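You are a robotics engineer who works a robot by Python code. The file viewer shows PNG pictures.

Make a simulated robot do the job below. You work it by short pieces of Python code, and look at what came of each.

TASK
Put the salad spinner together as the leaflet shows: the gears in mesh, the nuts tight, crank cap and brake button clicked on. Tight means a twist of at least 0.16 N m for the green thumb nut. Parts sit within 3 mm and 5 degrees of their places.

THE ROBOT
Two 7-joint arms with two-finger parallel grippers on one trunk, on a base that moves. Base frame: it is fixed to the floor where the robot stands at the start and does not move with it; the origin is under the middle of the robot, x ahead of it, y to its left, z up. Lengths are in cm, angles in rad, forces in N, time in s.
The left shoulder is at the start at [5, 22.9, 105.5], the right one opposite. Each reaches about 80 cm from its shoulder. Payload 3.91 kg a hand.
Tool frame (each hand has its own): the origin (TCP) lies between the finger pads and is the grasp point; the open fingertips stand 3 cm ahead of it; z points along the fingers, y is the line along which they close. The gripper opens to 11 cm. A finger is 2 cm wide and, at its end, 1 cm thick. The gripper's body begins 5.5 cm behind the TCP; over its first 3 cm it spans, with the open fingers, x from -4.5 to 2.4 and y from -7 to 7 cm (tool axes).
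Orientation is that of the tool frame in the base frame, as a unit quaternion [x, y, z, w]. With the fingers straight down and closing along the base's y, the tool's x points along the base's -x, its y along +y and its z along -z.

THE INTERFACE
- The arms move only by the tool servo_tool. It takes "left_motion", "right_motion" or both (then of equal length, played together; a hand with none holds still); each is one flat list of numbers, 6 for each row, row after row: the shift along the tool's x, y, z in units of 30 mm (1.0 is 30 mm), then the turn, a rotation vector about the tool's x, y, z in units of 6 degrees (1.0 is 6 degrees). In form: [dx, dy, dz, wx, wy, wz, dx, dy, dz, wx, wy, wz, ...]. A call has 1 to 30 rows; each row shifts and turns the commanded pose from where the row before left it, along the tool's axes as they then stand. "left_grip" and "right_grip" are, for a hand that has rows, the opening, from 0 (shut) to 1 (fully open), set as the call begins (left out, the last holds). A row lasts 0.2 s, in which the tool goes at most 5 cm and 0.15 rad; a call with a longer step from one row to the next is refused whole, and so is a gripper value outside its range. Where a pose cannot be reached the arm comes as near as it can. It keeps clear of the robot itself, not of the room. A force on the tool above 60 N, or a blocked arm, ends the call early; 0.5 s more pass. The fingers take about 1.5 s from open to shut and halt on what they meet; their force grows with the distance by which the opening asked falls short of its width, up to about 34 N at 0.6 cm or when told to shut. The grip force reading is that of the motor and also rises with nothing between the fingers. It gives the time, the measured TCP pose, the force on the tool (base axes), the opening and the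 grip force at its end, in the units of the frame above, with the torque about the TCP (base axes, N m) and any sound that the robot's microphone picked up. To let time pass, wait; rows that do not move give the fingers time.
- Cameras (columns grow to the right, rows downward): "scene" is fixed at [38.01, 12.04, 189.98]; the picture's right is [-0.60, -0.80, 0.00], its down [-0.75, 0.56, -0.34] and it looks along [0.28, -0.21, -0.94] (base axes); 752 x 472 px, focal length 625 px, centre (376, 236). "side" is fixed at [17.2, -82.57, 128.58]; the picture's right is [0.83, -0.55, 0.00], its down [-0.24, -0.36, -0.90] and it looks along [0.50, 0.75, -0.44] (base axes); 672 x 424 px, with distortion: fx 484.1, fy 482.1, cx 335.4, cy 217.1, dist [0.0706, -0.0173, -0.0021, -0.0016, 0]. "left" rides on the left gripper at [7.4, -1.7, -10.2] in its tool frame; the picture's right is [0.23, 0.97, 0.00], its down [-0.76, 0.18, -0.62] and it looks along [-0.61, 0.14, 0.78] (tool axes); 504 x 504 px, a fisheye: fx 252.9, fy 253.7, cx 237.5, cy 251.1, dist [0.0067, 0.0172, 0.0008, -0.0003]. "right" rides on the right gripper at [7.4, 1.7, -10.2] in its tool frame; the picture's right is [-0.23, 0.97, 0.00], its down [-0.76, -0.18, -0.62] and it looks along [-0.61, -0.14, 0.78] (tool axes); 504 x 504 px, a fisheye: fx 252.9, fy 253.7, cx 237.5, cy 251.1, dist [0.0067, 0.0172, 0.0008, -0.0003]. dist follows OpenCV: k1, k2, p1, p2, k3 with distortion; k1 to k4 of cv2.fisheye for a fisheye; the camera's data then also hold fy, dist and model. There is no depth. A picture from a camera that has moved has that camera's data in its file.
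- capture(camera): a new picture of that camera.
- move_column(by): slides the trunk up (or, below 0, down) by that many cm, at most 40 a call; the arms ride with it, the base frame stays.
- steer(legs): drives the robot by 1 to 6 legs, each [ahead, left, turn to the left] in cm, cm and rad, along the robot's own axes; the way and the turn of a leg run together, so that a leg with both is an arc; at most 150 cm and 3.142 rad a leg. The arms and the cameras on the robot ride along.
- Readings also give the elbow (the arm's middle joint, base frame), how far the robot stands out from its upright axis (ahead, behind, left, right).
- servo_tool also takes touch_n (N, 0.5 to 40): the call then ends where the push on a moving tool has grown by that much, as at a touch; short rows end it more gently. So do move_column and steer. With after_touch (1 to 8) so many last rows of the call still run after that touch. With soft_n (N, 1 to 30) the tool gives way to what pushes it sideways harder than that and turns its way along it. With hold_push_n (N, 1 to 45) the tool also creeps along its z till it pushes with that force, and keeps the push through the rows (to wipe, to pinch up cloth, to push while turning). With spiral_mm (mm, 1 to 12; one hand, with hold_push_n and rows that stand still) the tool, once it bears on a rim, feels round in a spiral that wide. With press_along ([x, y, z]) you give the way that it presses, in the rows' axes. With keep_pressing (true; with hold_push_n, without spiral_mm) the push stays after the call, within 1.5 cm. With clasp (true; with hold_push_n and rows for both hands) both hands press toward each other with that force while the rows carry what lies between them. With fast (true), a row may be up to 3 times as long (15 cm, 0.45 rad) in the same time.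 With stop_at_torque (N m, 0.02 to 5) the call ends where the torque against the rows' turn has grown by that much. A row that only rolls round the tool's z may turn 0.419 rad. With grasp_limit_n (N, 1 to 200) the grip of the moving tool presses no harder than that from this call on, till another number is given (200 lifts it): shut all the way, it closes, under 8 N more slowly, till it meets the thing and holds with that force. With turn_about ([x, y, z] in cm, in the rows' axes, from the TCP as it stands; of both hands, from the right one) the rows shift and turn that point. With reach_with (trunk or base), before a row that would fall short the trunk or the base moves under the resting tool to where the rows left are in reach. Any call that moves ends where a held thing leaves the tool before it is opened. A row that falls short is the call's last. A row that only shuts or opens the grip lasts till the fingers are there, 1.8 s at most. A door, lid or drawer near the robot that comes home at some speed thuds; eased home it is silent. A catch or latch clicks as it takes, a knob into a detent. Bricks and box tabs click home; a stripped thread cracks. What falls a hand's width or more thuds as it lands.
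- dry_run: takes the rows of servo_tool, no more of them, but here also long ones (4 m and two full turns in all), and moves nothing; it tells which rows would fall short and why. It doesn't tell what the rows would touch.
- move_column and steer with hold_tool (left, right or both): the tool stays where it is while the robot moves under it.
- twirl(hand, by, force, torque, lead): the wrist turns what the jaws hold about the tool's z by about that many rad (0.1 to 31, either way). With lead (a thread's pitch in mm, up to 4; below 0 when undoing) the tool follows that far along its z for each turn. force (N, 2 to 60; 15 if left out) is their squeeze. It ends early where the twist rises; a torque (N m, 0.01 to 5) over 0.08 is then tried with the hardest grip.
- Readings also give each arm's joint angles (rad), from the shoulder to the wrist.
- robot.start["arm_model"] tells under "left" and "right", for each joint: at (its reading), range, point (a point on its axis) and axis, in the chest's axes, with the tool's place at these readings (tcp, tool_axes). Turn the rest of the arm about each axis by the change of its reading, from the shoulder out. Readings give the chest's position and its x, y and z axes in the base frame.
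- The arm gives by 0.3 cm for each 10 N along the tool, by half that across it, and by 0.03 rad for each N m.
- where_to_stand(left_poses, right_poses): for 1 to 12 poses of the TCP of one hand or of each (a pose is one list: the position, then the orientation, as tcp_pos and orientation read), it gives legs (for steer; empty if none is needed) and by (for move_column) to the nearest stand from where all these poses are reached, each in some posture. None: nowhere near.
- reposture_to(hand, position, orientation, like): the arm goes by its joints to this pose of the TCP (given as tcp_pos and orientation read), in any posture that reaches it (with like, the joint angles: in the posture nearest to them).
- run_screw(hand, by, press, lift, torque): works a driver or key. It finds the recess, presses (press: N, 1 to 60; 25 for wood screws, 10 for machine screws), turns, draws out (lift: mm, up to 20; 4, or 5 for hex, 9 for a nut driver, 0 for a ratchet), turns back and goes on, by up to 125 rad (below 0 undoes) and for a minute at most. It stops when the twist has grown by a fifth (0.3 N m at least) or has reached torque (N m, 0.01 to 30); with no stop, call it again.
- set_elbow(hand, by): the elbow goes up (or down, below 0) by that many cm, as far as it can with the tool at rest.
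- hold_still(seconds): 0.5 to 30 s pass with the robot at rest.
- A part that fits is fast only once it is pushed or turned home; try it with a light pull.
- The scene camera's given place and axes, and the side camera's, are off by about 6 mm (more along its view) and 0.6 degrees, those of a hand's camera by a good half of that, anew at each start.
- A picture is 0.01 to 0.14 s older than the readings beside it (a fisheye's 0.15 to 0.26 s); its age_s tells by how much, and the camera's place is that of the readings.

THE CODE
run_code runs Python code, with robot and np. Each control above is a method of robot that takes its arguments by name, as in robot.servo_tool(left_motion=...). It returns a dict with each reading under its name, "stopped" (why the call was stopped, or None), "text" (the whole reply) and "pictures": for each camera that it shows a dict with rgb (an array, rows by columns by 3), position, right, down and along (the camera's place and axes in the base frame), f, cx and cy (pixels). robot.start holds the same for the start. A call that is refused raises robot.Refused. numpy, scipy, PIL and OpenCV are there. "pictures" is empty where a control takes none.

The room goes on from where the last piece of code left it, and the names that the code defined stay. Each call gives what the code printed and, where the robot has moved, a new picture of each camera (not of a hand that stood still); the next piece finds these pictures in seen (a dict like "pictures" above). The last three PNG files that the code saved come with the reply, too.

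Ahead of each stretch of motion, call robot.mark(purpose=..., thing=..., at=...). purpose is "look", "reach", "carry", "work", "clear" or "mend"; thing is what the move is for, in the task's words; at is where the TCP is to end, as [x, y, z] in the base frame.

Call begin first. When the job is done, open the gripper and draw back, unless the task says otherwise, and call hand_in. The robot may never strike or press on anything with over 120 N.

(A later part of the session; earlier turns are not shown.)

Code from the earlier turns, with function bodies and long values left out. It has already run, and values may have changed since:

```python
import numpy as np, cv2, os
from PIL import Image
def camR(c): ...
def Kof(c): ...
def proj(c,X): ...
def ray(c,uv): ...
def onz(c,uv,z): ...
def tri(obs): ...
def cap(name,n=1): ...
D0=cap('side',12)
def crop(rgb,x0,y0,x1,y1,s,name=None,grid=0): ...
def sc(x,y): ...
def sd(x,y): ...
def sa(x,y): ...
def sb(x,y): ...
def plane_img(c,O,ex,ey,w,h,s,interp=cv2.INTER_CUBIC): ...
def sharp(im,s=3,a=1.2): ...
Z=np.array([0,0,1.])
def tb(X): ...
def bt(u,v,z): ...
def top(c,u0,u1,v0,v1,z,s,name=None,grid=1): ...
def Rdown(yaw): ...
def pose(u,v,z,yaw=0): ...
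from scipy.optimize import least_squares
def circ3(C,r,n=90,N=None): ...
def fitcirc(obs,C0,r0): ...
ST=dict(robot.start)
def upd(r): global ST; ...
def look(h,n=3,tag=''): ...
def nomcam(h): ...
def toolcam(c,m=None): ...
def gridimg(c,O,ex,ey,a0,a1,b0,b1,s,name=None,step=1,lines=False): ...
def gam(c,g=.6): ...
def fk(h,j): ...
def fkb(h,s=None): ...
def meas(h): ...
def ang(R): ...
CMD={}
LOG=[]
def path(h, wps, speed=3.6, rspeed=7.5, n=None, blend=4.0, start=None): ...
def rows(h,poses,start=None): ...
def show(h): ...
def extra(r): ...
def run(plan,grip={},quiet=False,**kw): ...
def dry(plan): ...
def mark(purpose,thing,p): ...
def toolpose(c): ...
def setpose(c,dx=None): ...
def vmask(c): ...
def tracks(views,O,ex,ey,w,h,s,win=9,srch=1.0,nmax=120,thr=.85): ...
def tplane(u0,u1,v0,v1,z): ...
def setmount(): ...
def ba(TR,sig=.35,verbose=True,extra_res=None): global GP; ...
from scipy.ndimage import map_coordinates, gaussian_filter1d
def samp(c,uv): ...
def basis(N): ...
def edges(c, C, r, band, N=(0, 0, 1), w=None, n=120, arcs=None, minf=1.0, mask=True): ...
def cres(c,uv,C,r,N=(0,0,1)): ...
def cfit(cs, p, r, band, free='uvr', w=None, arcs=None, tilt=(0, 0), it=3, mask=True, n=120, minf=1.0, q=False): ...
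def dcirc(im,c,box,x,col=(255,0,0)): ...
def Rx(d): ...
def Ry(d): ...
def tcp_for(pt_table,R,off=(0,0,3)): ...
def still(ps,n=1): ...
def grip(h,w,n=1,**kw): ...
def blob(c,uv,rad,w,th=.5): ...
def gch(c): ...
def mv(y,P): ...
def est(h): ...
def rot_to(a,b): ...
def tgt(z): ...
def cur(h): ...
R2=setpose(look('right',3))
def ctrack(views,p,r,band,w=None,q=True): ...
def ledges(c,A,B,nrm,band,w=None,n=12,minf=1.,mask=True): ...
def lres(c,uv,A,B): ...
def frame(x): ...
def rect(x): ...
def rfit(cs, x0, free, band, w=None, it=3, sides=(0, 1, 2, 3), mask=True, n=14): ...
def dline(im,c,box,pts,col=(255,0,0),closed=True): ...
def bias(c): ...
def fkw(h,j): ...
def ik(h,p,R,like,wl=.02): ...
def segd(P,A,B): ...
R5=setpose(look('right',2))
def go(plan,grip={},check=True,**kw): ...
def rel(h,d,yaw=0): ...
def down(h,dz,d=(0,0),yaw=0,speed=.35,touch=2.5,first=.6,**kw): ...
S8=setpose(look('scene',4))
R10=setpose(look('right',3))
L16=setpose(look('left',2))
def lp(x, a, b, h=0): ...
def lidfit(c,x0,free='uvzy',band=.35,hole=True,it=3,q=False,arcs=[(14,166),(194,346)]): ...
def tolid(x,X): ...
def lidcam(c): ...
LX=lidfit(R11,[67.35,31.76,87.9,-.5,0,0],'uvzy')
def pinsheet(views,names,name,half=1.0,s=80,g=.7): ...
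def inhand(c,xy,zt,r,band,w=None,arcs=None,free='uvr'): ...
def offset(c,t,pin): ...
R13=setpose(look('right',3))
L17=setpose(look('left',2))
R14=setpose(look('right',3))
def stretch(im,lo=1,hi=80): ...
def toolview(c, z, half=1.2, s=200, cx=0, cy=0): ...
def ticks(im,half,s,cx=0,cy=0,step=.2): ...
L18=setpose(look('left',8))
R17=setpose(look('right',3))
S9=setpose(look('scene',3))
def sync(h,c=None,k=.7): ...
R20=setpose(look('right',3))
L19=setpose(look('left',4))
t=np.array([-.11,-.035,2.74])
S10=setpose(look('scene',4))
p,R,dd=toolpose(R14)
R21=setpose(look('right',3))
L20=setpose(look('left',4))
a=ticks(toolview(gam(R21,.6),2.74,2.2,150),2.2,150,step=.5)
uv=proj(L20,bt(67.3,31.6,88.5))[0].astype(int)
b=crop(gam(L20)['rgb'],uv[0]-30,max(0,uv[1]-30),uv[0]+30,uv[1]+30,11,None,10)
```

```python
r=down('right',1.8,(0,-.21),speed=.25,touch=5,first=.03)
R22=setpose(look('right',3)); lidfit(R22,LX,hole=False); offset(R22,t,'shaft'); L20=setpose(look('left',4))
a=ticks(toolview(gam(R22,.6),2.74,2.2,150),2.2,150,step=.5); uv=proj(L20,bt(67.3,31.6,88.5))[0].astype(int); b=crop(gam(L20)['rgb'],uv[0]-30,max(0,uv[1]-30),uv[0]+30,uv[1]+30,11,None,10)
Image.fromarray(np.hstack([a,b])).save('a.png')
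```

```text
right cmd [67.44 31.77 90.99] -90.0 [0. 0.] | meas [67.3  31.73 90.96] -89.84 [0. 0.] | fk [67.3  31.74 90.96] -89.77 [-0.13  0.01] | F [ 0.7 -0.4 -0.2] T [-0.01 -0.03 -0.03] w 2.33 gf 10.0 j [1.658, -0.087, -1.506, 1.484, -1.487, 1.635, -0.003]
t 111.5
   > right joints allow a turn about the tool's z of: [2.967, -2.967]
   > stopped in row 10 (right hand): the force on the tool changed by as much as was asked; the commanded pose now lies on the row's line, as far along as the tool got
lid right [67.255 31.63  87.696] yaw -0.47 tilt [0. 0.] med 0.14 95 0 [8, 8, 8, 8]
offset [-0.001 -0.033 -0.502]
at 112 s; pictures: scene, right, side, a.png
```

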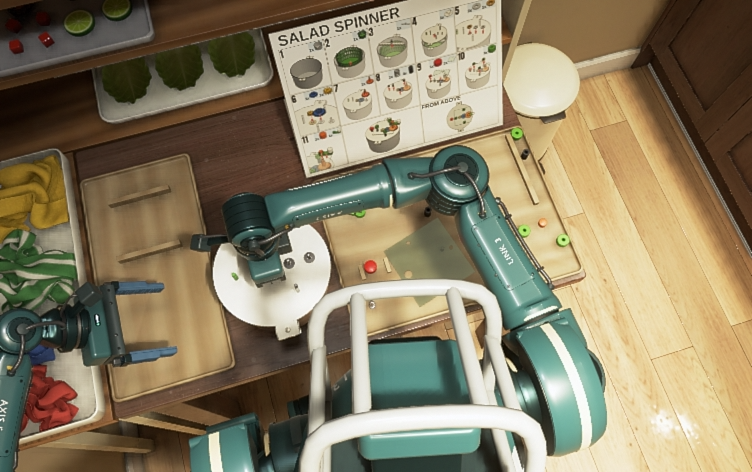

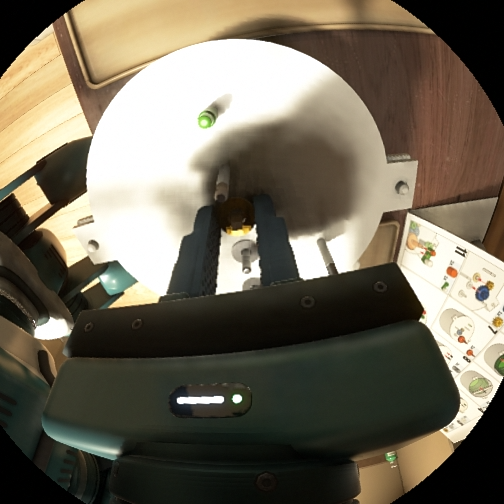

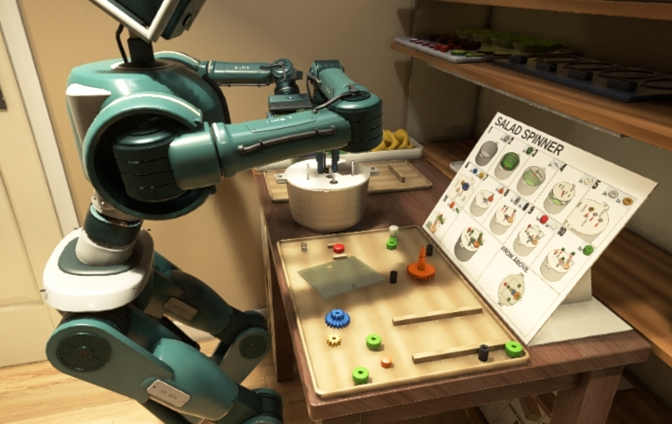

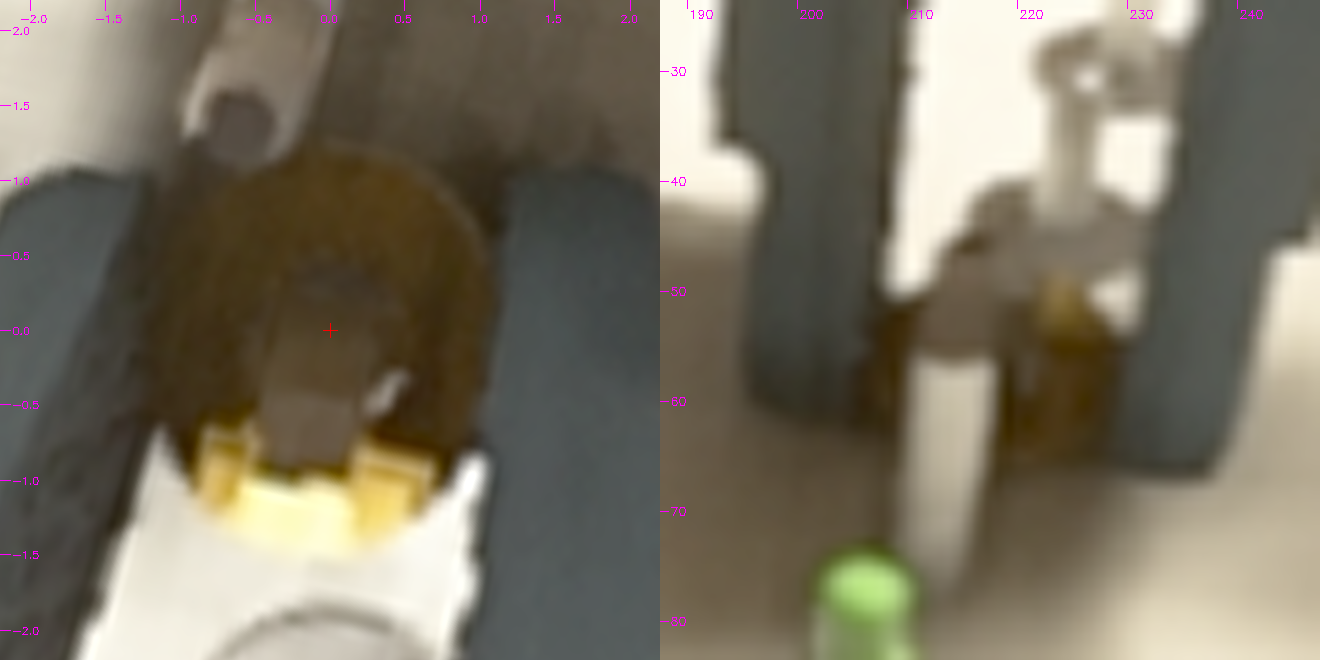

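```python
mark('clear','brass bush',cur('right')+[0,0,5])
r=grip('right',3.2,n=3)
R23=setpose(look('right',5)); lidfit(R23,LX,hole=False); L21=setpose(look('left',6))
a=ticks(toolview(gam(R23,.6),3.05,2.2,150),2.2,150,step=.5); uv=proj(L21,bt(67.3,31.6,88.5))[0].astype(int); b=crop(gam(L21)['rgb'],uv[0]-30,max(0,uv[1]-30),uv[0]+30,uv[1]+30,11,None,10)
Image.fromarray(np.hstack([a,b])).save('a.png')
print(R23['R'].inv().apply(lp(R23['lid'],0,0,.15)-R23['P']))
```

```text
right cmd [67.44 31.77 90.99] -90.0 [0. 0.] | meas [67.3  31.73 90.96] -89.84 [0. 0.] | fk [67.3  31.74 90.97] -89.77 [-0.13  0.01] | F [-0.   0.6 -0.4] T [0.02 0.02 0.  ] w 3.2 gf 0.0 j [1.658, -0.087, -1.506, 1.484, -1.487, 1.635, -0.003]
t 112.5 stopped None chest [ 29.87  20.2  105.09]
   > left_mean force: [-0.16, 0.02, -0.16]
   > right_mean force: [-0.09, 0.08, 0.16]
   > right joints allow a turn about the tool's z of: [2.967, -2.967]
lid right [67.258 31.63  87.696] yaw -0.48 tilt [0. 0.] med 0.14 91 0 [8, 8, 8, 8]
[-0.14305972 -0.03186507  3.09570044]
at 113 s; pictures: scene, right, side, a.png
```

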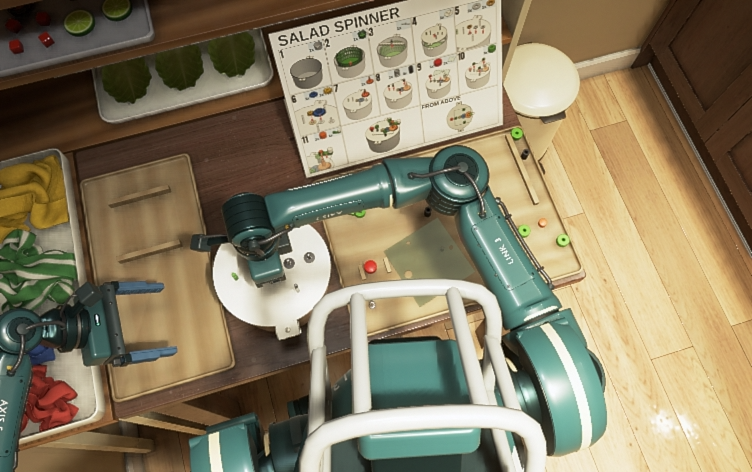

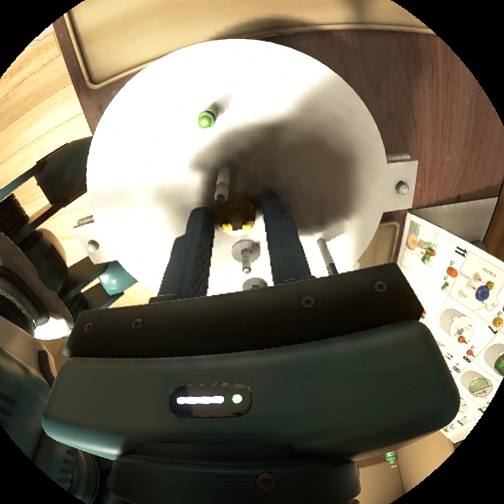

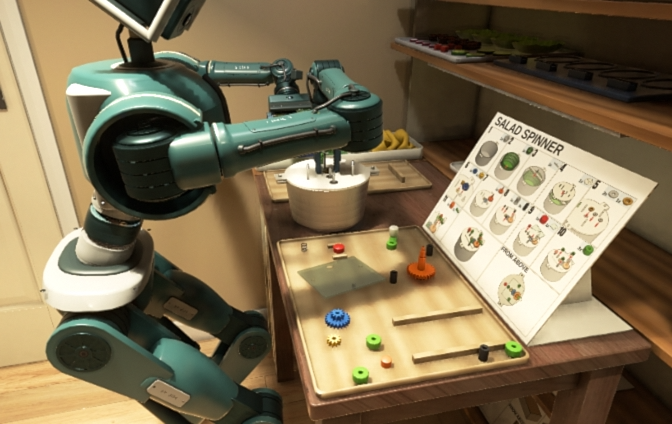

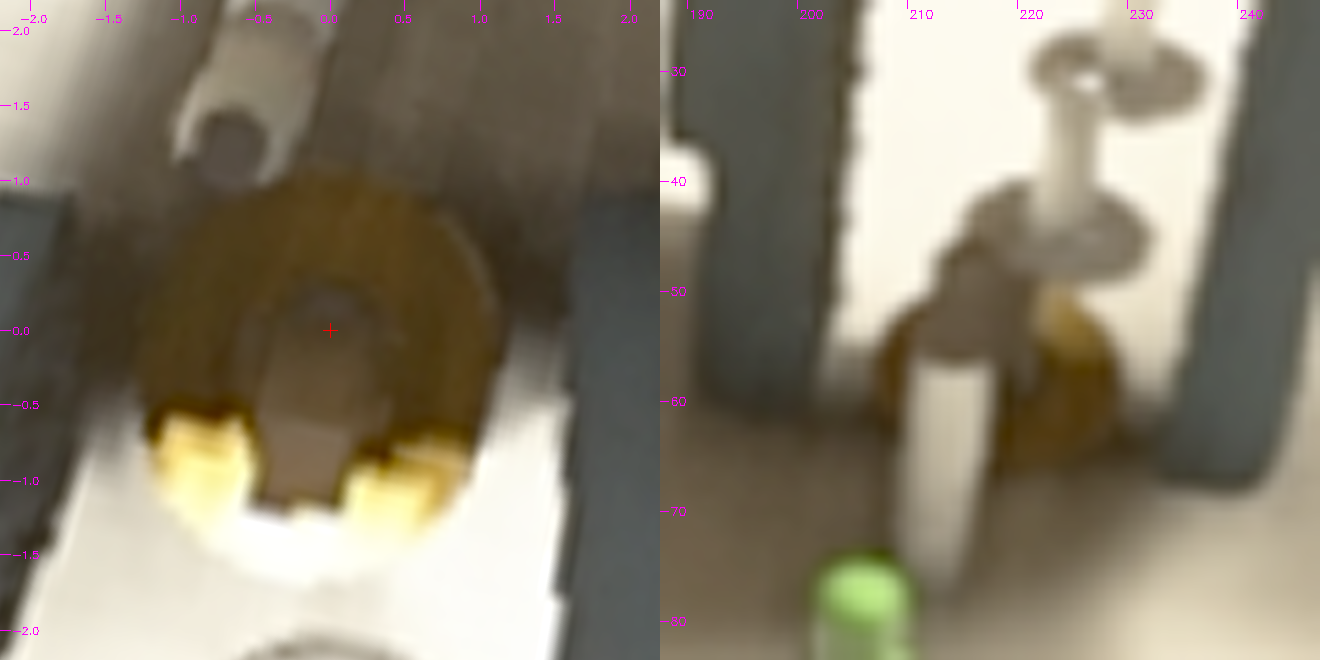

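```python
mark('mend','brass bush',cur('right')+[0,.13,0])
r=grip('right',0,grasp_limit_n=8,quiet=True)
p,R=rel('right',(0,.14,.03)); r=run({'right':still(path('right',[(p,R)],n=3),1)})
r=grip('right',3.0,n=3,quiet=True)
R24=setpose(look('right',5)); lidfit(R24,LX,hole=False); L21=setpose(look('left',6))
a=ticks(toolview(gam(R24,.6),3.1,2.2,150),2.2,150,step=.5); b=crop(gam(L21)['rgb'],uv[0]-30,max(0,uv[1]-30),uv[0]+30,uv[1]+30,11,None,10)
Image.fromarray(np.hstack([a,b])).save('a.png')
print(R24['R'].inv().apply(lp(R24['lid'],0,0,.15)-R24['P']))
```

```text
right cmd [67.44 31.91 91.02] -90.0 [0. 0.] | meas [67.36 31.9  91.13] -89.84 [0. 0.] | fk [67.33 31.86 90.97] -89.88 [-0.15  0.02] | F [ 0.3 -0.8  0. ] T [ 0.   -0.01 -0.05] w 2.31 gf 8.6 j [1.658, -0.091, -1.506, 1.478, -1.487, 1.635, -0.003]
t 114.4 stopped None chest [ 29.87  20.2  105.09]
   > right joints allow a turn about the tool's z of: [2.967, -2.967]
lid right [67.304 31.679 87.8  ] yaw -0.51 tilt [0. 0.] med 0.12 91 0 [8, 8, 8, 8]
[-0.2327305  -0.06229559  3.09443662]
at 115 s; pictures: scene, side, a.png
```

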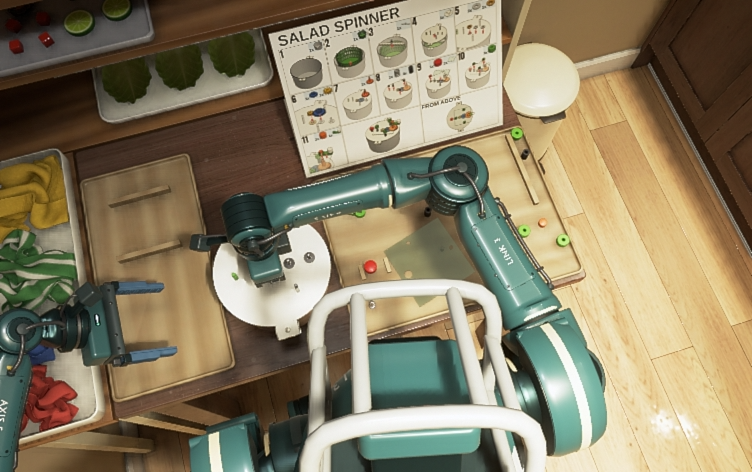

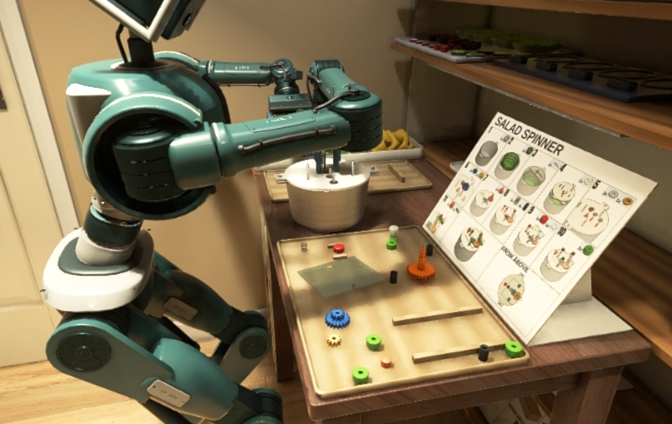

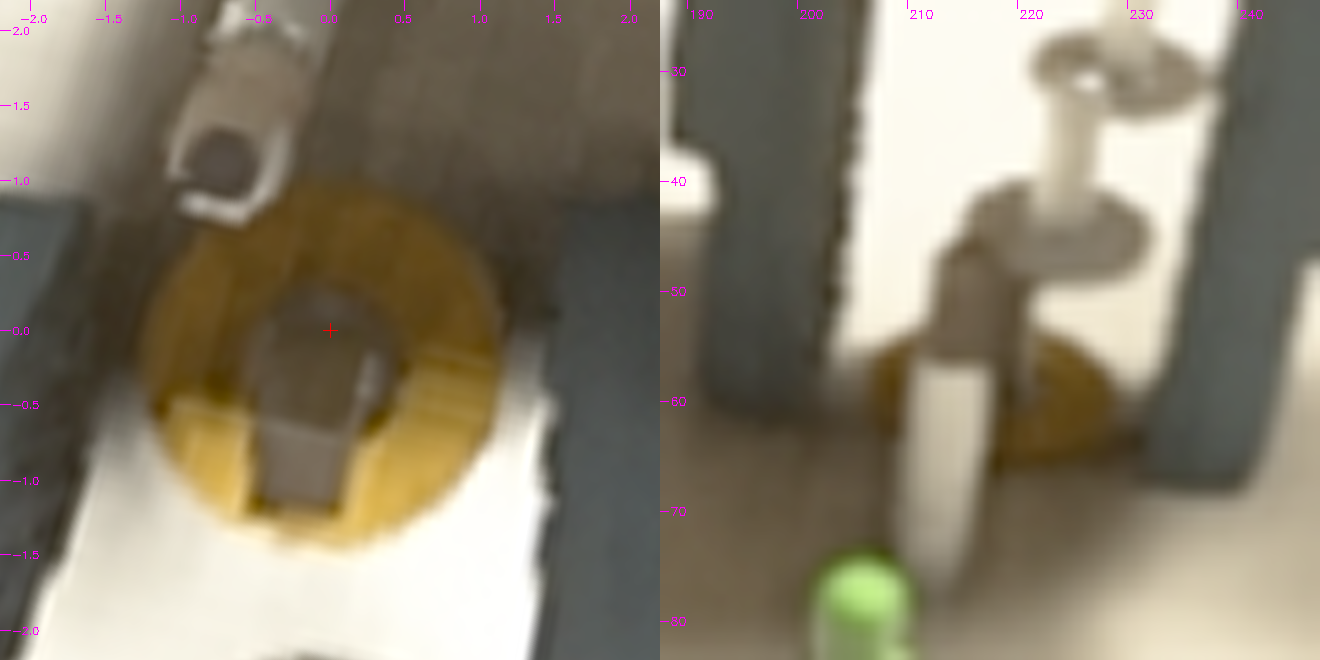

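```python
def ring(c,C,r,n=360,N=(0,0,1)): return samp(c,proj(c,circ3(C,r,n,N)))
def phase(c,C,rs,k,w,N=(0,0,1),arcs=None):
    # angle (deg, from +U toward +V) of a tooth, by the k-th harmonic
    t=np.arange(720)/2; m=np.ones(720,bool) if arcs is None else np.array([any((x-lo)%360<=hi-lo for lo,hi in arcs) for x in t]); F=0
    for r in rs:
        g=ring(c,C,r,720,N)@np.array(w,float); g=g-gaussian_filter1d(g,720/k*.7,mode='wrap'); F+=(g*m*np.exp(1j*k*np.radians(t))).sum()
    return np.degrees(np.angle(F))/k,abs(F)/m.sum()/len(rs)
def overlay_gear(im,C,ph,k,r0,r1,half,s):
    for i in range(k):
        a=np.radians(ph+360*i/k); P=[(int(half*s-s*r*np.sin(a)),int(half*s-s*r*np.cos(a))) for r in(r0,r1)]; cv2.line(im,P[0],P[1],(255,0,0),1)
def overlay_sq(im,yaw,side,half,s,off=(0,0)):
    P=np.array([[half*s-s*(off[1]+side/2**.5*np.sin(np.radians(yaw+45+90*i))),half*s-s*(off[0]+side/2**.5*np.cos(np.radians(yaw+45+90*i)))] for i in range(4)]); cv2.polylines(im,[P.round().astype(np.int32)],True,(255,0,255),1)
def topc(c,p,half,s,grid=.5): return top(c,p[0]-half,p[0]+half,p[1]-half,p[1]+half,p[2],s,None,grid)
ims=[]
for c in(R13,R5,R2,R10):
    im=topc(gam(c,1.3),(58.05,-13.5,77.4),1.6,130); ims.append(im)
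Image.fromarray(np.hstack(ims)).save('a.png')
ims=[topc(gam(c,1.0),(60.0,-8.25,z),2.6,100) for c,z in((R13,77.3),(R13,78.2),(R5,77.3))]; Image.fromarray(np.hstack(ims)).save('b.png')
e=D0['right']; ims=[gridimg(D0,bt(*p,0),e,-Z,-3,3,-83.5,-75,70,None,.5) for p in((58.05,-13.5),(60,-8.25),(79.2,1.4))]; Image.fromarray(np.hstack(ims)).save('c.png')
```

```text
at 115 s; pictures: a.png, b.png, c.png
```

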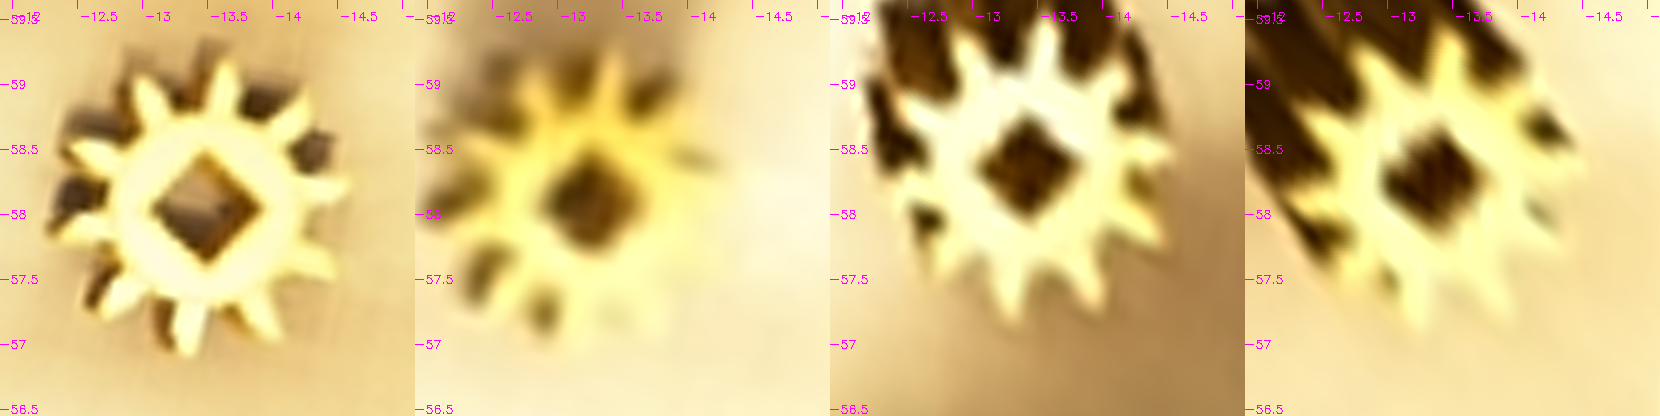

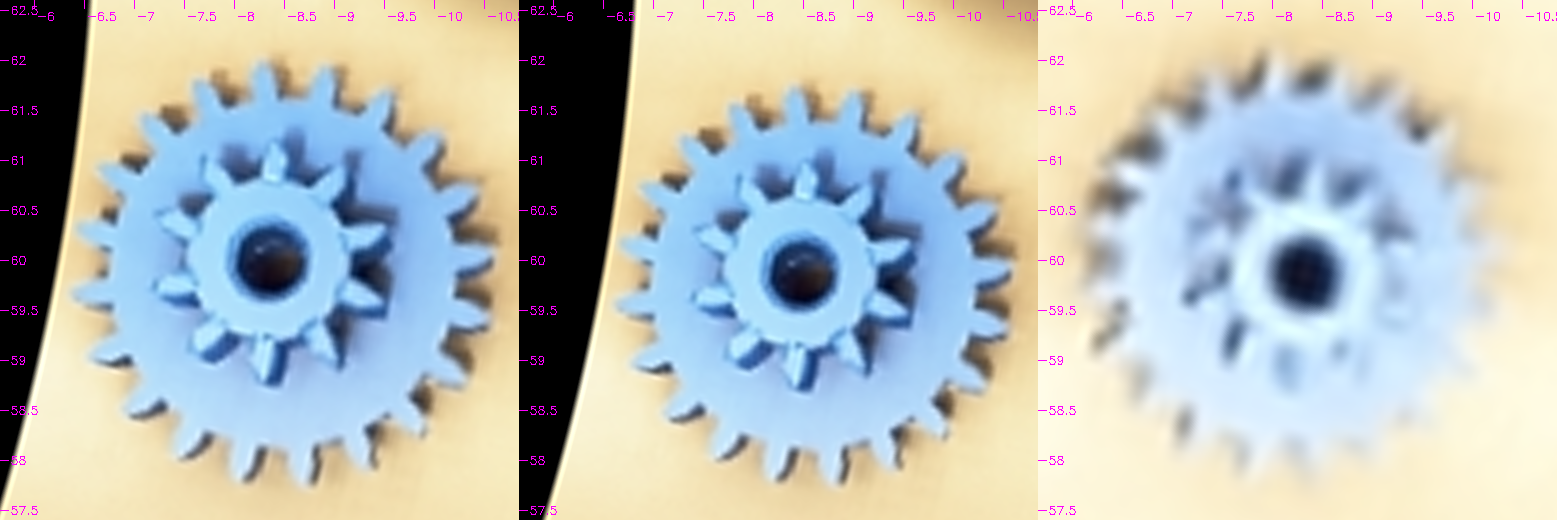

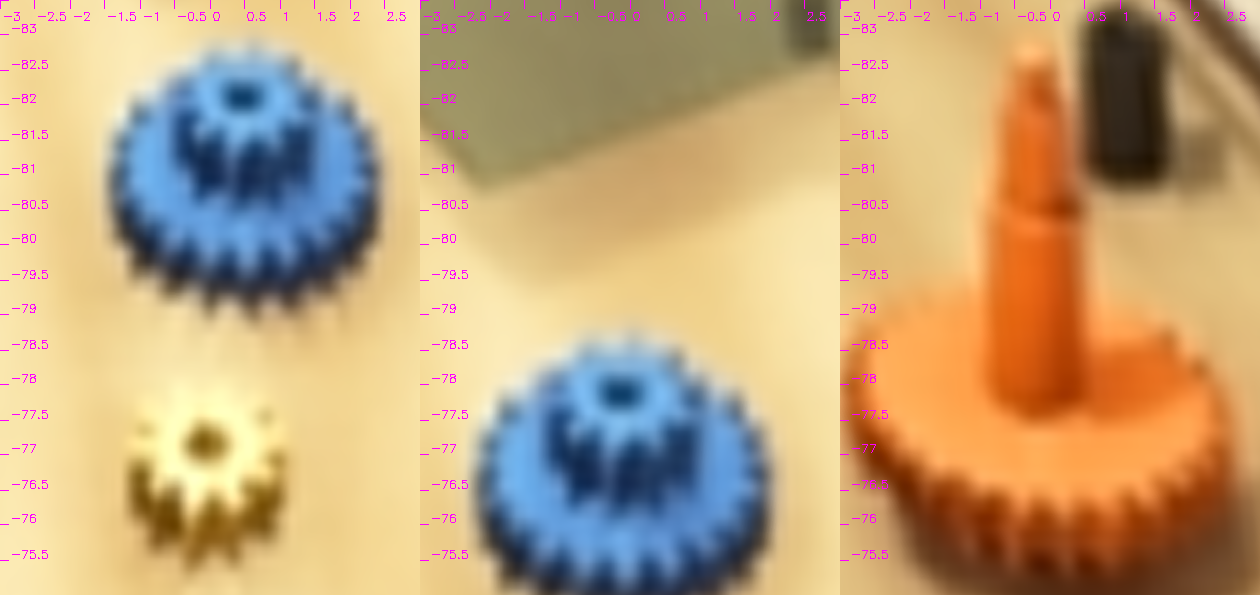

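```python
sync('right',R24)
p=cur('right'); YG=np.array([58.07,-13.5])
mark('reach','yellow pinion',(YG[0],YG[1],79.7))
r=go({'right':still(path('right',[(p+[0,0,7],CMD['right'][1]),((63,8,96),None),((YG[0],YG[1]+1,88),Rdown(-48)),((YG[0],YG[1],81.8),Rdown(-44))],speed=3.9,blend=5),3)},{'right':3.2})
R25=setpose(look('right',3)); S11=setpose(look('scene',3)); L22=setpose(look('left',3))
im=topc(gam(R25,1.2),(58.07,-13.5,77.15),1.6,200)
def sqfit(c,p,yaw,side,w,band=.12,mask=False,free='uvyl'):
    x=np.array([*p,yaw,0,0,side,side],float); ii=[k for k,ch in enumerate('uvzyttl') if ch in free]
    for k in range(4):
        P,R=rect(x); Ns=[R.apply(v) for v in([0,1,0],[-1,0,0],[0,-1,0],[1,0,0])]
        E=[ledges(c,P[i]*.85+P[(i+1)%4]*.15,P[(i+1)%4]*.85+P[i]*.15,Ns[i],band,w,10,mask=mask) for i in range(4)]
        def res(y):
            z=x.copy(); z[ii]=y; z[7]=z[6]; P,_=rect(z); return np.concatenate([lres(c,e,P[i],P[(i+1)%4]) for i,e in enumerate(E) if len(e)])
        s=least_squares(res,x[ii],loss='cauchy',f_scale=.4); x[ii]=s.x; x[7]=x[6]
    print('square',x[:3].round(3),'yaw',x[3].round(1),'side',x[6].round(3),np.median(abs(s.fun)).round(2),[len(e) for e in E]); return x
q13=sqfit(R13,(58.05,-13.5,77.15),44,.63,(1,1,1),.2); print(phase(R13,bt(*q13[:3]),[.9,1.0],10,(1,1,1)))
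q=sqfit(R25,(58.07,-13.5,77.15),44,.63,(1,1,1),.2); ph=phase(R25,bt(*q[:3]),[.9,1.0],10,(1,1,1)); print(ph)
im=topc(gam(R25,1.2),q[:3],1.6,200); overlay_gear(im,0,ph[0],10,.8,1.2,1.6,200); overlay_sq(im,q[3],q[6],1.6,200)
Image.fromarray(np.hstack([im,topc(S11,(67.3,31.7,88),4,80,1)])).save('a.png')
```

```text
right cmd [ 58.07 -13.5   81.8 ] -44.0 [0. 0.] | meas [ 58.17 -13.58  81.75] -43.9 [-0.4   0.32] | fk [ 58.12 -13.55  81.67] -44.09 [-0.35  0.35] | F [-0.2  0.2 -0.1] T [-0.01  0.02  0.  ] w 3.22 gf 0.2 j [1.293, 1.58, -1.491, 2.382, -1.705, 1.433, -1.566]
t 120.1 stopped None chest [ 29.84  20.22 105.4 ]
   > left_mean force: [0.13, -0.17, -0.08]
   > right_mean force: [0.0, -0.23, -0.2]
   > right joints allow a turn about the tool's z of: [4.538, -1.396]
square [ 58.05  -13.534  77.15 ] yaw 46.2 side 0.648 0.06 [10, 10, 10, 10]
(np.float64(-7.769265902726424), np.float64(87.4228230869181))
square [ 58.127 -13.512  77.15 ] yaw 45.0 side 0.631 0.12 [10, 10, 10, 10]
(np.float64(-8.49831343103912), np.float64(96.0524181870245))
at 120 s; pictures: scene, right, side, a.png
```

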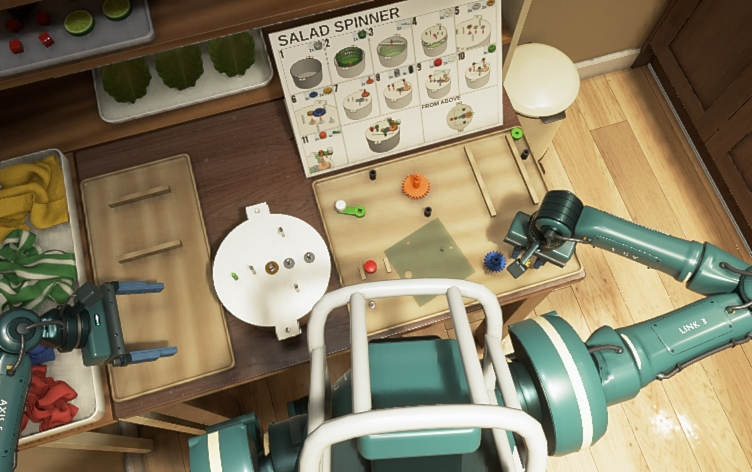

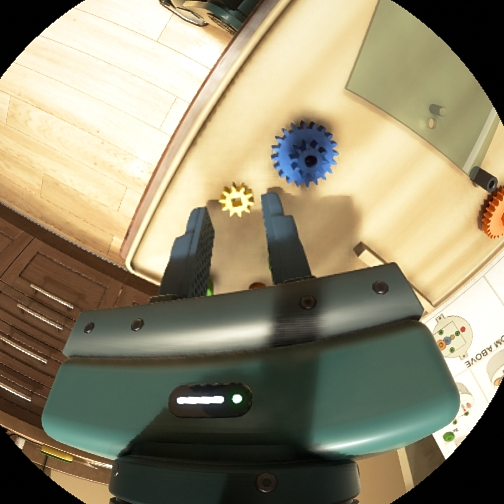

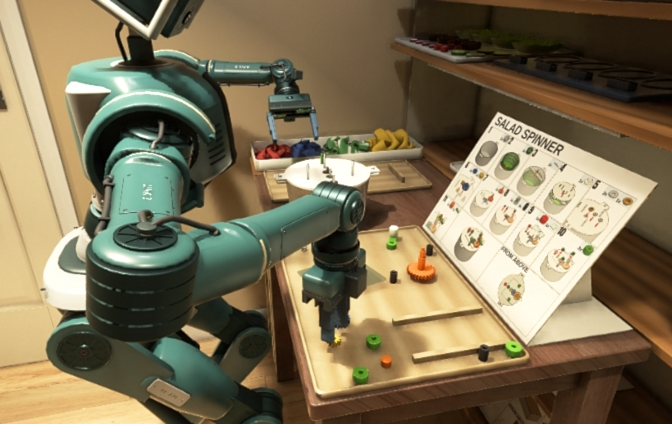

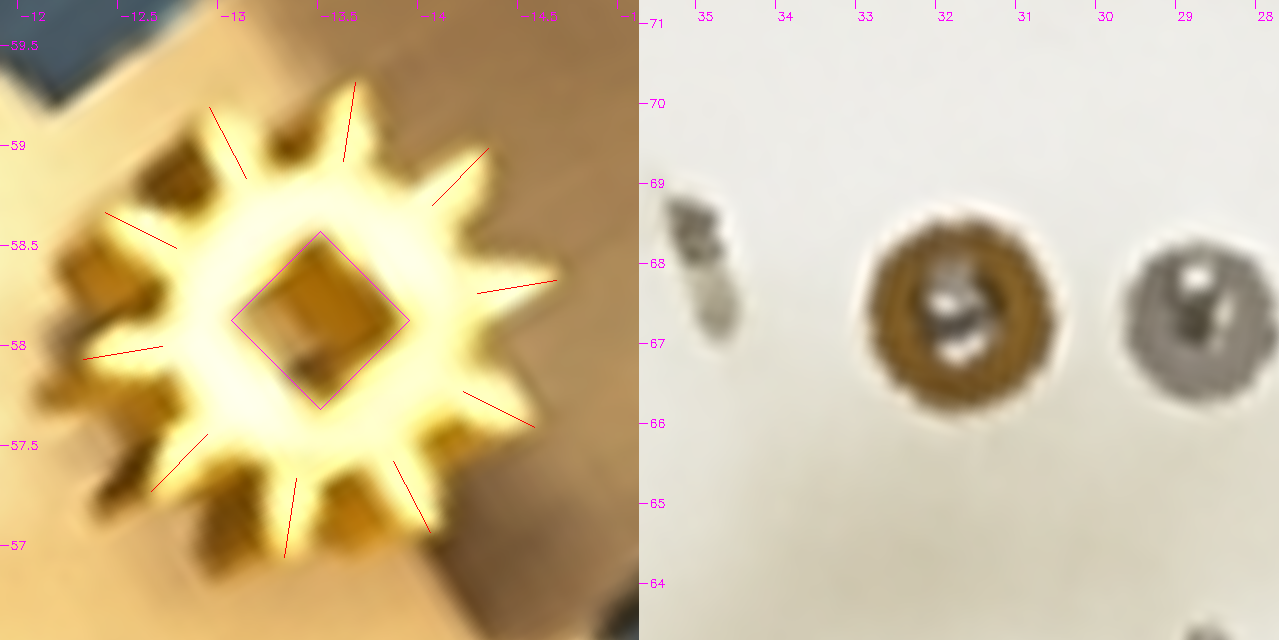

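```python
def topick(c,xy,z,speed=.6,w=None,yaw=0):
    h=c['hand']; d=np.array(xy[:2])-tb(c['P'])[:2]; p,R=rel(h,(d[0],d[1],0),yaw); dz=z-tb(c['P'])[2]
    return go({h:path(h,[(p+[0,0,dz*.4],R),(p+[0,0,dz],R)],speed=speed,rspeed=3,blend=.5)},{} if w is None else {h:w},check=False,quiet=True)
topick(R25,q,79.76)
r=grip('right',0,grasp_limit_n=12); assert 2.0<ST['right_grip_width']<2.5
sync('right',k=.5); p=cur('right'); LC=np.array([67.3,31.65,87.85]); A=np.array([LC[0]+.08,LC[1],93.3])
mark('carry','yellow pinion',A-[0,0,2.1])
r=go({'right':still(path('right',[(p+[0,.5,8],CMD['right'][1]),((63,8,96),None),(A+[0,-4,3.0],Rdown(-92.4)),(A+[0,0,1],None),(A,Rdown(-92.4))],speed=3.9,blend=4),3)})
R26=setpose(look('right',4)); lidfit(R26,LX,hole=False); L23=setpose(look('left',4))
P=tb(R26['P']+R26['R'].apply([0,0,2.6])); q=sqfit(R26,P,-2.6,.63,(1,1,1),.2); t=R26['R'].inv().apply(bt(*q[:3])-R26['P']); print(t); offset(R26,t,'shaft')
a=ticks(toolview(gam(R26,.7),2.6,2.2,170),2.2,170,step=.5); b=topc(gam(R26,.6),tb(lp(R26['lid'],0,0,1.35)),2.2,170)
Image.fromarray(np.hstack([a,b])).save('a.png')
```

```text
right cmd [ 58.05 -13.5   79.88] -44.0 [0. 0.] | meas [ 58.11 -13.58  79.8 ] -43.9 [-0.4   0.32] | fk [ 58.09 -13.52  79.77] -43.96 [-0.4   0.36] | F [-0.4  0.2  0.4] T [-0.02  0.05 -0.04] w 2.16 gf 9.8 j [1.248, 1.566, -1.522, 2.368, -1.761, 1.382, -1.56]
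t 122.7 stopped None chest [ 29.84  20.22 105.4 ]
   > left_mean force: [0.02, 0.1, 0.16]
   > right_mean force: [-0.08, 0.11, 0.09]
   > right joints allow a turn about the tool's z of: [4.538, -1.396]
right cmd [67.38 31.65 93.3 ] -92.4 [0. 0.] | meas [67.2  31.75 93.29] -92.06 [-0.28  0.2 ] | fk [67.35 31.67 93.33] -91.96 [-0.21  0.14] | F [ 0.1  0.8 -0.4] T [-0.05  0.01  0.  ] w 2.16 gf 9.1 j [1.705, -0.087, -1.478, 1.468, -1.442, 1.662, 0.026]
t 127.2 stopped None chest [ 29.85  20.19 105.  ]
   > left_mean force: [0.32, 0.36, 0.22]
   > right_mean force: [0.05, -0.01, 0.35]
   > right joints allow a turn about the tool's z of: [2.967, -2.967]
lid right [67.303 31.666 87.798] yaw -0.49 tilt [0. 0.] med 0.13 101 0 [8, 8, 8, 8]
square [67.346 31.636 90.724] yaw 6.6 side 0.508 0.23 [10, 10, 10, 10]
[-0.1212303   0.00747609  2.59960736]
offset [-0.043  0.031 -2.926]
at 127 s; pictures: scene, right, side, a.png
```

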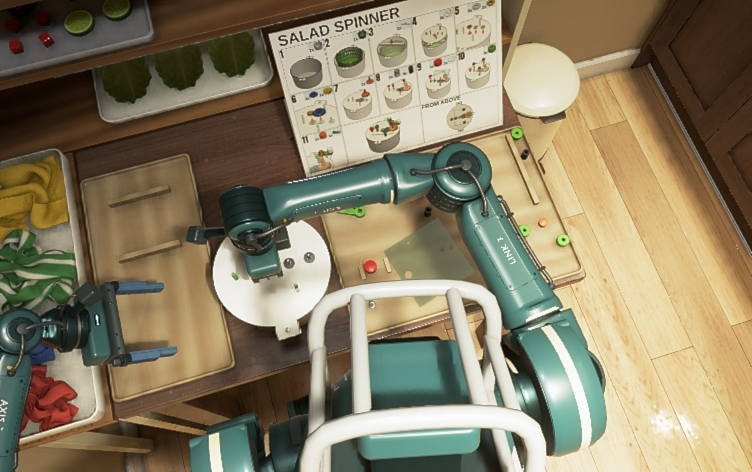

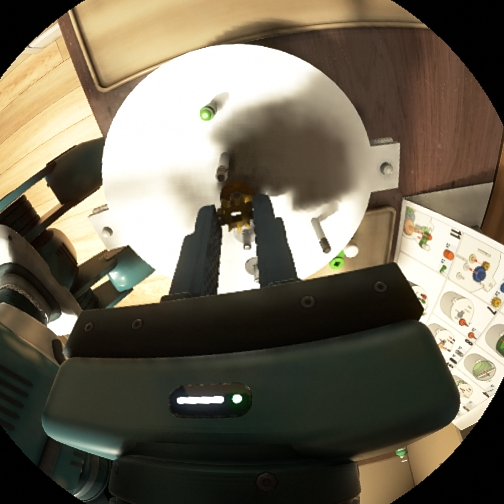

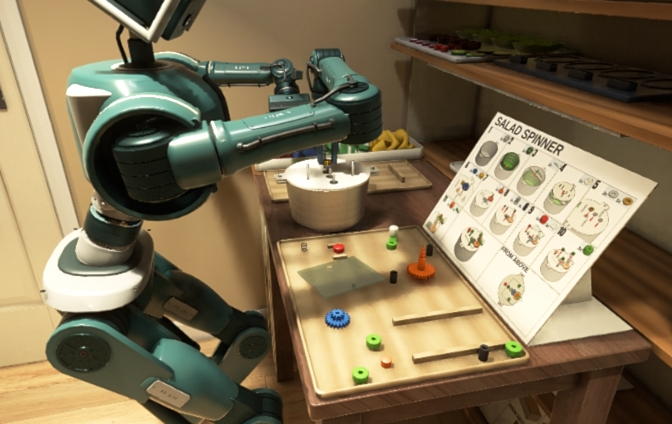

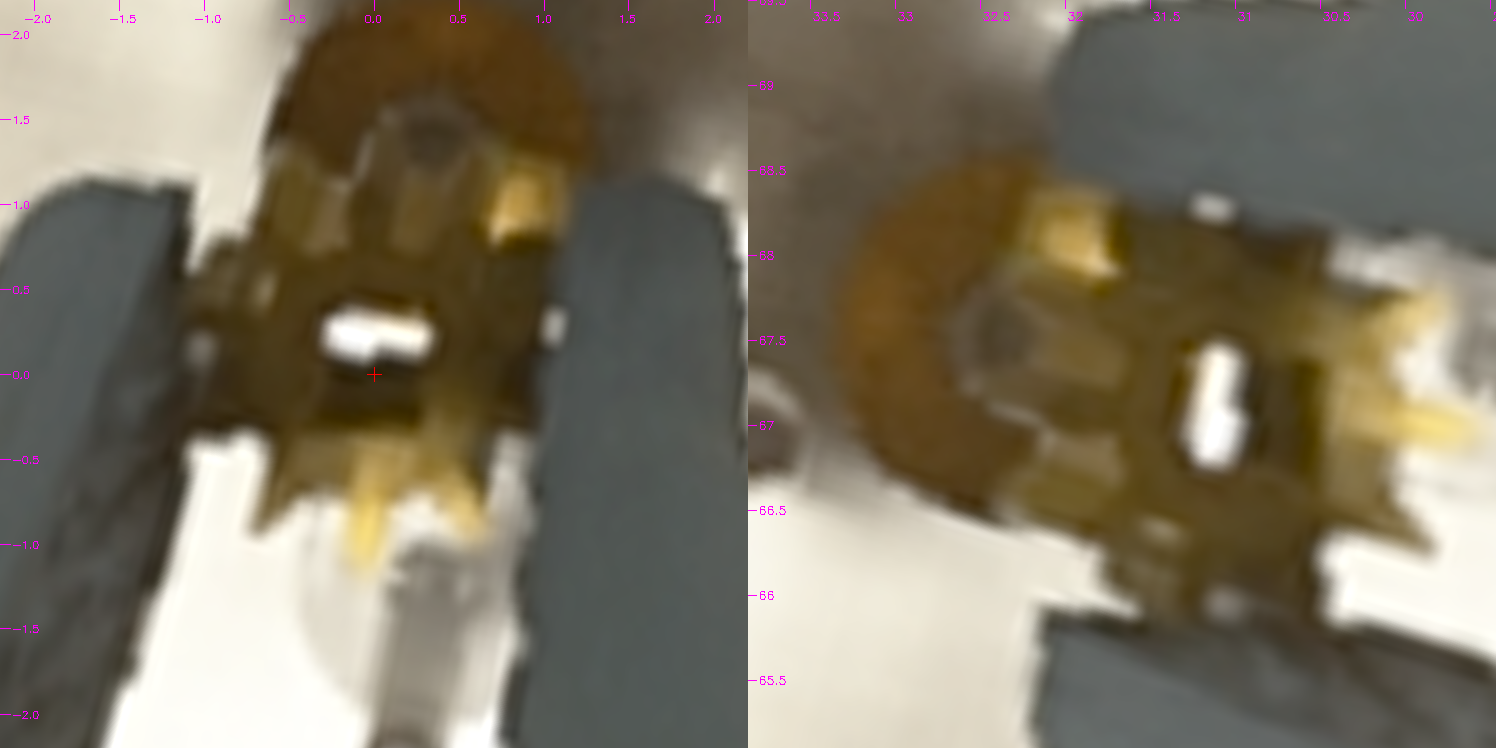

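```python
t=np.array([.025,-.02,2.6]); d=offset(R26,t,(-.07,.04))
r=down('right',2.5,d[:2],-.3,speed=.28,touch=4,first=.3)
R27=setpose(look('right',4)); lidfit(R27,LX,hole=False); offset(R27,t,(-.07,.04)); L24=setpose(look('left',4))
def leftcrop(c,p,half=30,s=11,g=.6):
    uv=proj(c,bt(*p))[0].astype(int); y0=max(0,uv[1]-half); return crop(gam(c,g)['rgb'],uv[0]-half,y0,uv[0]+half,y0+2*half,s,None,10)
a=ticks(toolview(gam(R27,.5),2.6,2.2,150),2.2,150,step=.5)
Image.fromarray(np.hstack([a,leftcrop(L24,(67.3,31.6,88.5))])).save('a.png')
```

```text
offset [ 0.02  -0.047 -2.926]
right cmd [67.4  31.6  91.46] -92.7 [0. 0.] | meas [67.27 31.56 91.45] -92.48 [-0.37  0.27] | fk [67.35 31.57 91.42] -92.51 [-0.29  0.21] | F [-0.5  0.4  0.2] T [-0.   -0.02  0.  ] w 2.16 gf 9.9 j [1.674, -0.08, -1.506, 1.485, -1.468, 1.632, 0.04]
t 129.9
   > right joints allow a turn about the tool's z of: [2.967, -2.967]
   > stopped in row 11 (right hand): the force on the tool changed by as much as was asked; the commanded pose now lies on the row's line, as far along as the tool got
lid right [67.229 31.676 87.784] yaw -0.49 tilt [0. 0.] med 0.13 97 0 [8, 8, 8, 8]
offset [ 0.009  0.055 -1.026]
at 130 s; pictures: scene, right, side, a.png
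```

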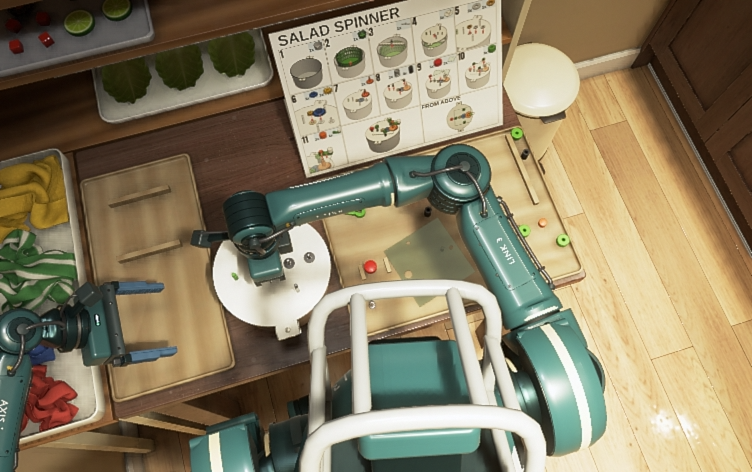

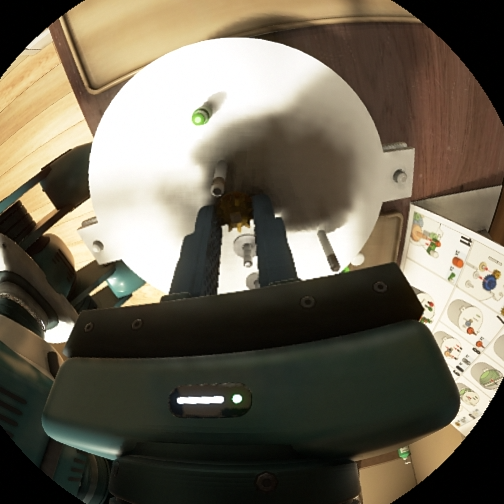

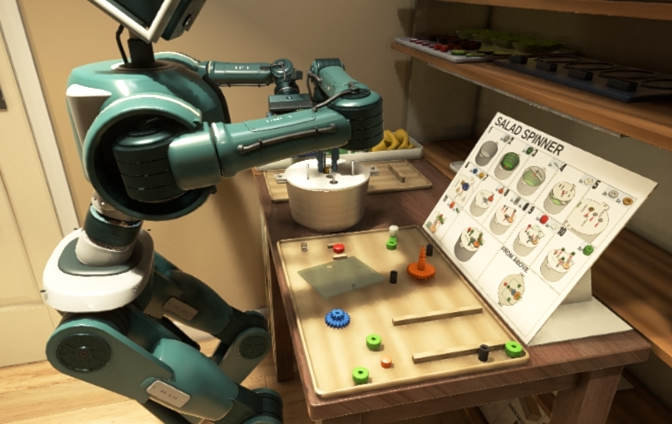

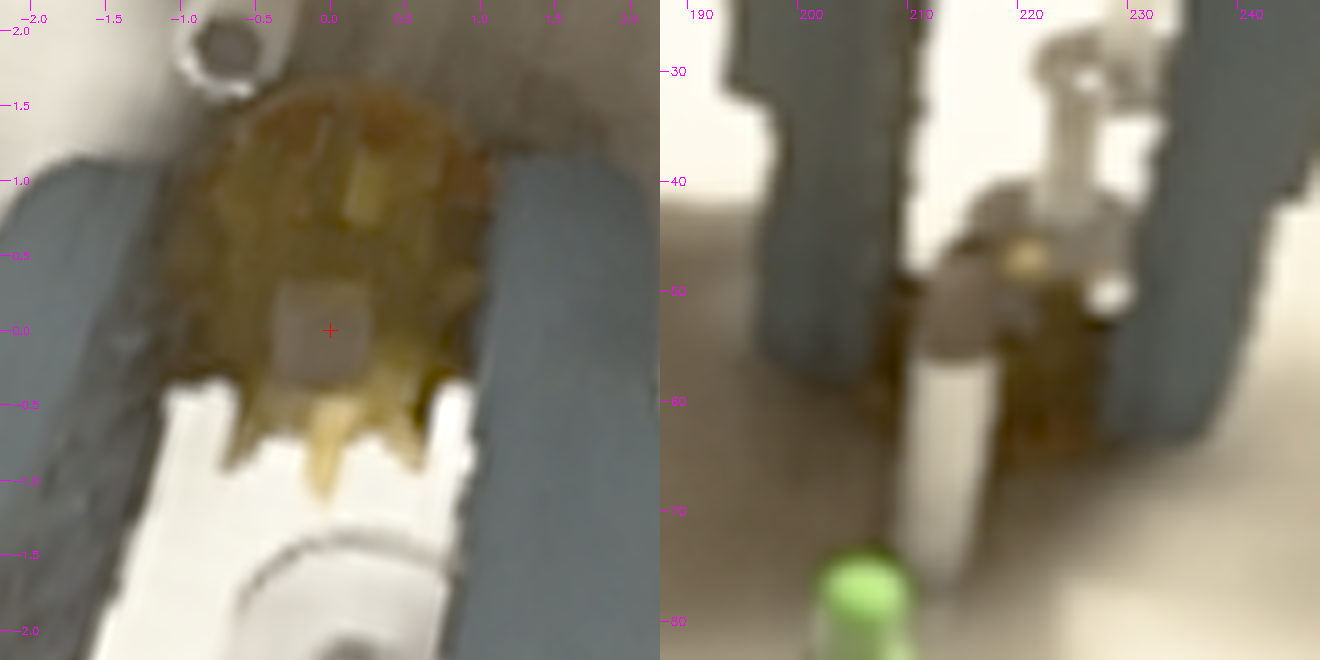

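```python
h25=cfit([R25,R13],(60.0,-8.3,77.95),.38,.2,'uvzr',w=(1,1,1))
print(phase(R13,bt(*h25[:3]),[.9,1.0],10,(1,1,1)),phase(R13,bt(h25[0],h25[1],77.1),[1.85,1.95],20,(-1,0,1)),phase(R25,bt(h25[0],h25[1],77.1),[1.85,1.95],20,(-1,0,1)))
p=cur('right'); mark('clear','yellow pinion',p+[0,0,5])
r=grip('right',3.0,quiet=True,n=2)
R28=setpose(look('right',4)); lidfit(R28,LX,hole=False)
mark('reach','blue gear',(h25[0],h25[1],80.4))
r=go({'right':still(path('right',[(p+[0,0,6.5],CMD['right'][1]),((64,10,96),None),((h25[0],h25[1]+1,88),Rdown(-75)),((h25[0],h25[1],82.4),Rdown(-73.5))],speed=3.9,blend=5),3)},{'right':3.2})
R29=setpose(look('right',3)); S12=setpose(look('scene',5)); L25=setpose(look('left',3))
h29=cfit([R29],h25[:3],h25[3],.2,'uv',w=(1,1,1),mask=False)
ps=phase(R29,bt(*h29[:3]),[.9,1.0],10,(1,1,1)); pb=phase(R29,bt(h29[0],h29[1],77.1),[1.85,1.95],20,(-1,0,1),arcs=[(60,150),(240,320)]); print(ps,pb)
a=topc(gam(R29,.8),h29[:3],2.6,110); overlay_gear(a,0,ps[0],10,.8,1.2,2.6,110); b=topc(gam(R29,.8),(h29[0],h29[1],77.1),2.6,110); overlay_gear(b,0,pb[0],20,1.8,2.2,2.6,110)
Image.fromarray(np.hstack([a,b])).save('a.png')
a=topc(gam(R28,.5),tb(lp(R28['lid'],0,0,1.0)),2,130); b=topc(gam(S12,1),(67.3,31.7,88.85),2,130); c=topc(gam(L25,.8),tb(lp(lidfit(L25,LX,hole=False),0,0,1.0)),2,130)
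Image.fromarray(np.hstack([a,b,c])).save('b.png')
```

```text
circle [59.874 -8.477 78.151] r 0.344 tilt [0. 0.] n [120, 120] med 0.42
(np.float64(-4.653337673352519), np.float64(61.97376952456422)) (np.float64(5.642667388234804), np.float64(32.02429706063848)) (np.float64(5.8797325109652), np.float64(14.383424733897481))
lid right [67.237 31.671 87.781] yaw -0.51 tilt [0. 0.] med 0.15 94 0 [8, 8, 8, 8]
right cmd [59.87 -8.48 82.4 ] -73.5 [0. 0.] | meas [59.87 -8.37 82.31] -73.7 [-0.1   0.05] | fk [59.85 -8.5  82.27] -73.73 [-0.24  0.09] | F [ 0.2 -0.7 -0.6] T [-0.02  0.   -0.01] w 3.25 gf 0.1 j [1.293, 1.377, -1.431, 2.391, -1.7, 1.52, -0.846]
t 134.9 stopped None chest [ 29.85  20.19 105.  ]
   > left_mean force: [-0.23, 0.27, 0.09]
   > right_mean force: [0.33, -0.39, -0.25]
   > right joints allow a turn about the tool's z of: [3.84, -2.094]
circle [59.877 -8.403 78.151] r 0.344 tilt [0. 0.] n [120] med 0.36
(np.float64(-2.3593274261056605), np.float64(49.82862741359702)) (np.float64(5.687938607946069), np.float64(13.861725972689648))
lid left [67.297 31.579 87.756] yaw -0.56 tilt [0. 0.] med 0.08 152 0 [8, 8, 8, 8]
at 135 s; pictures: scene, right, side, a.png, b.png
```

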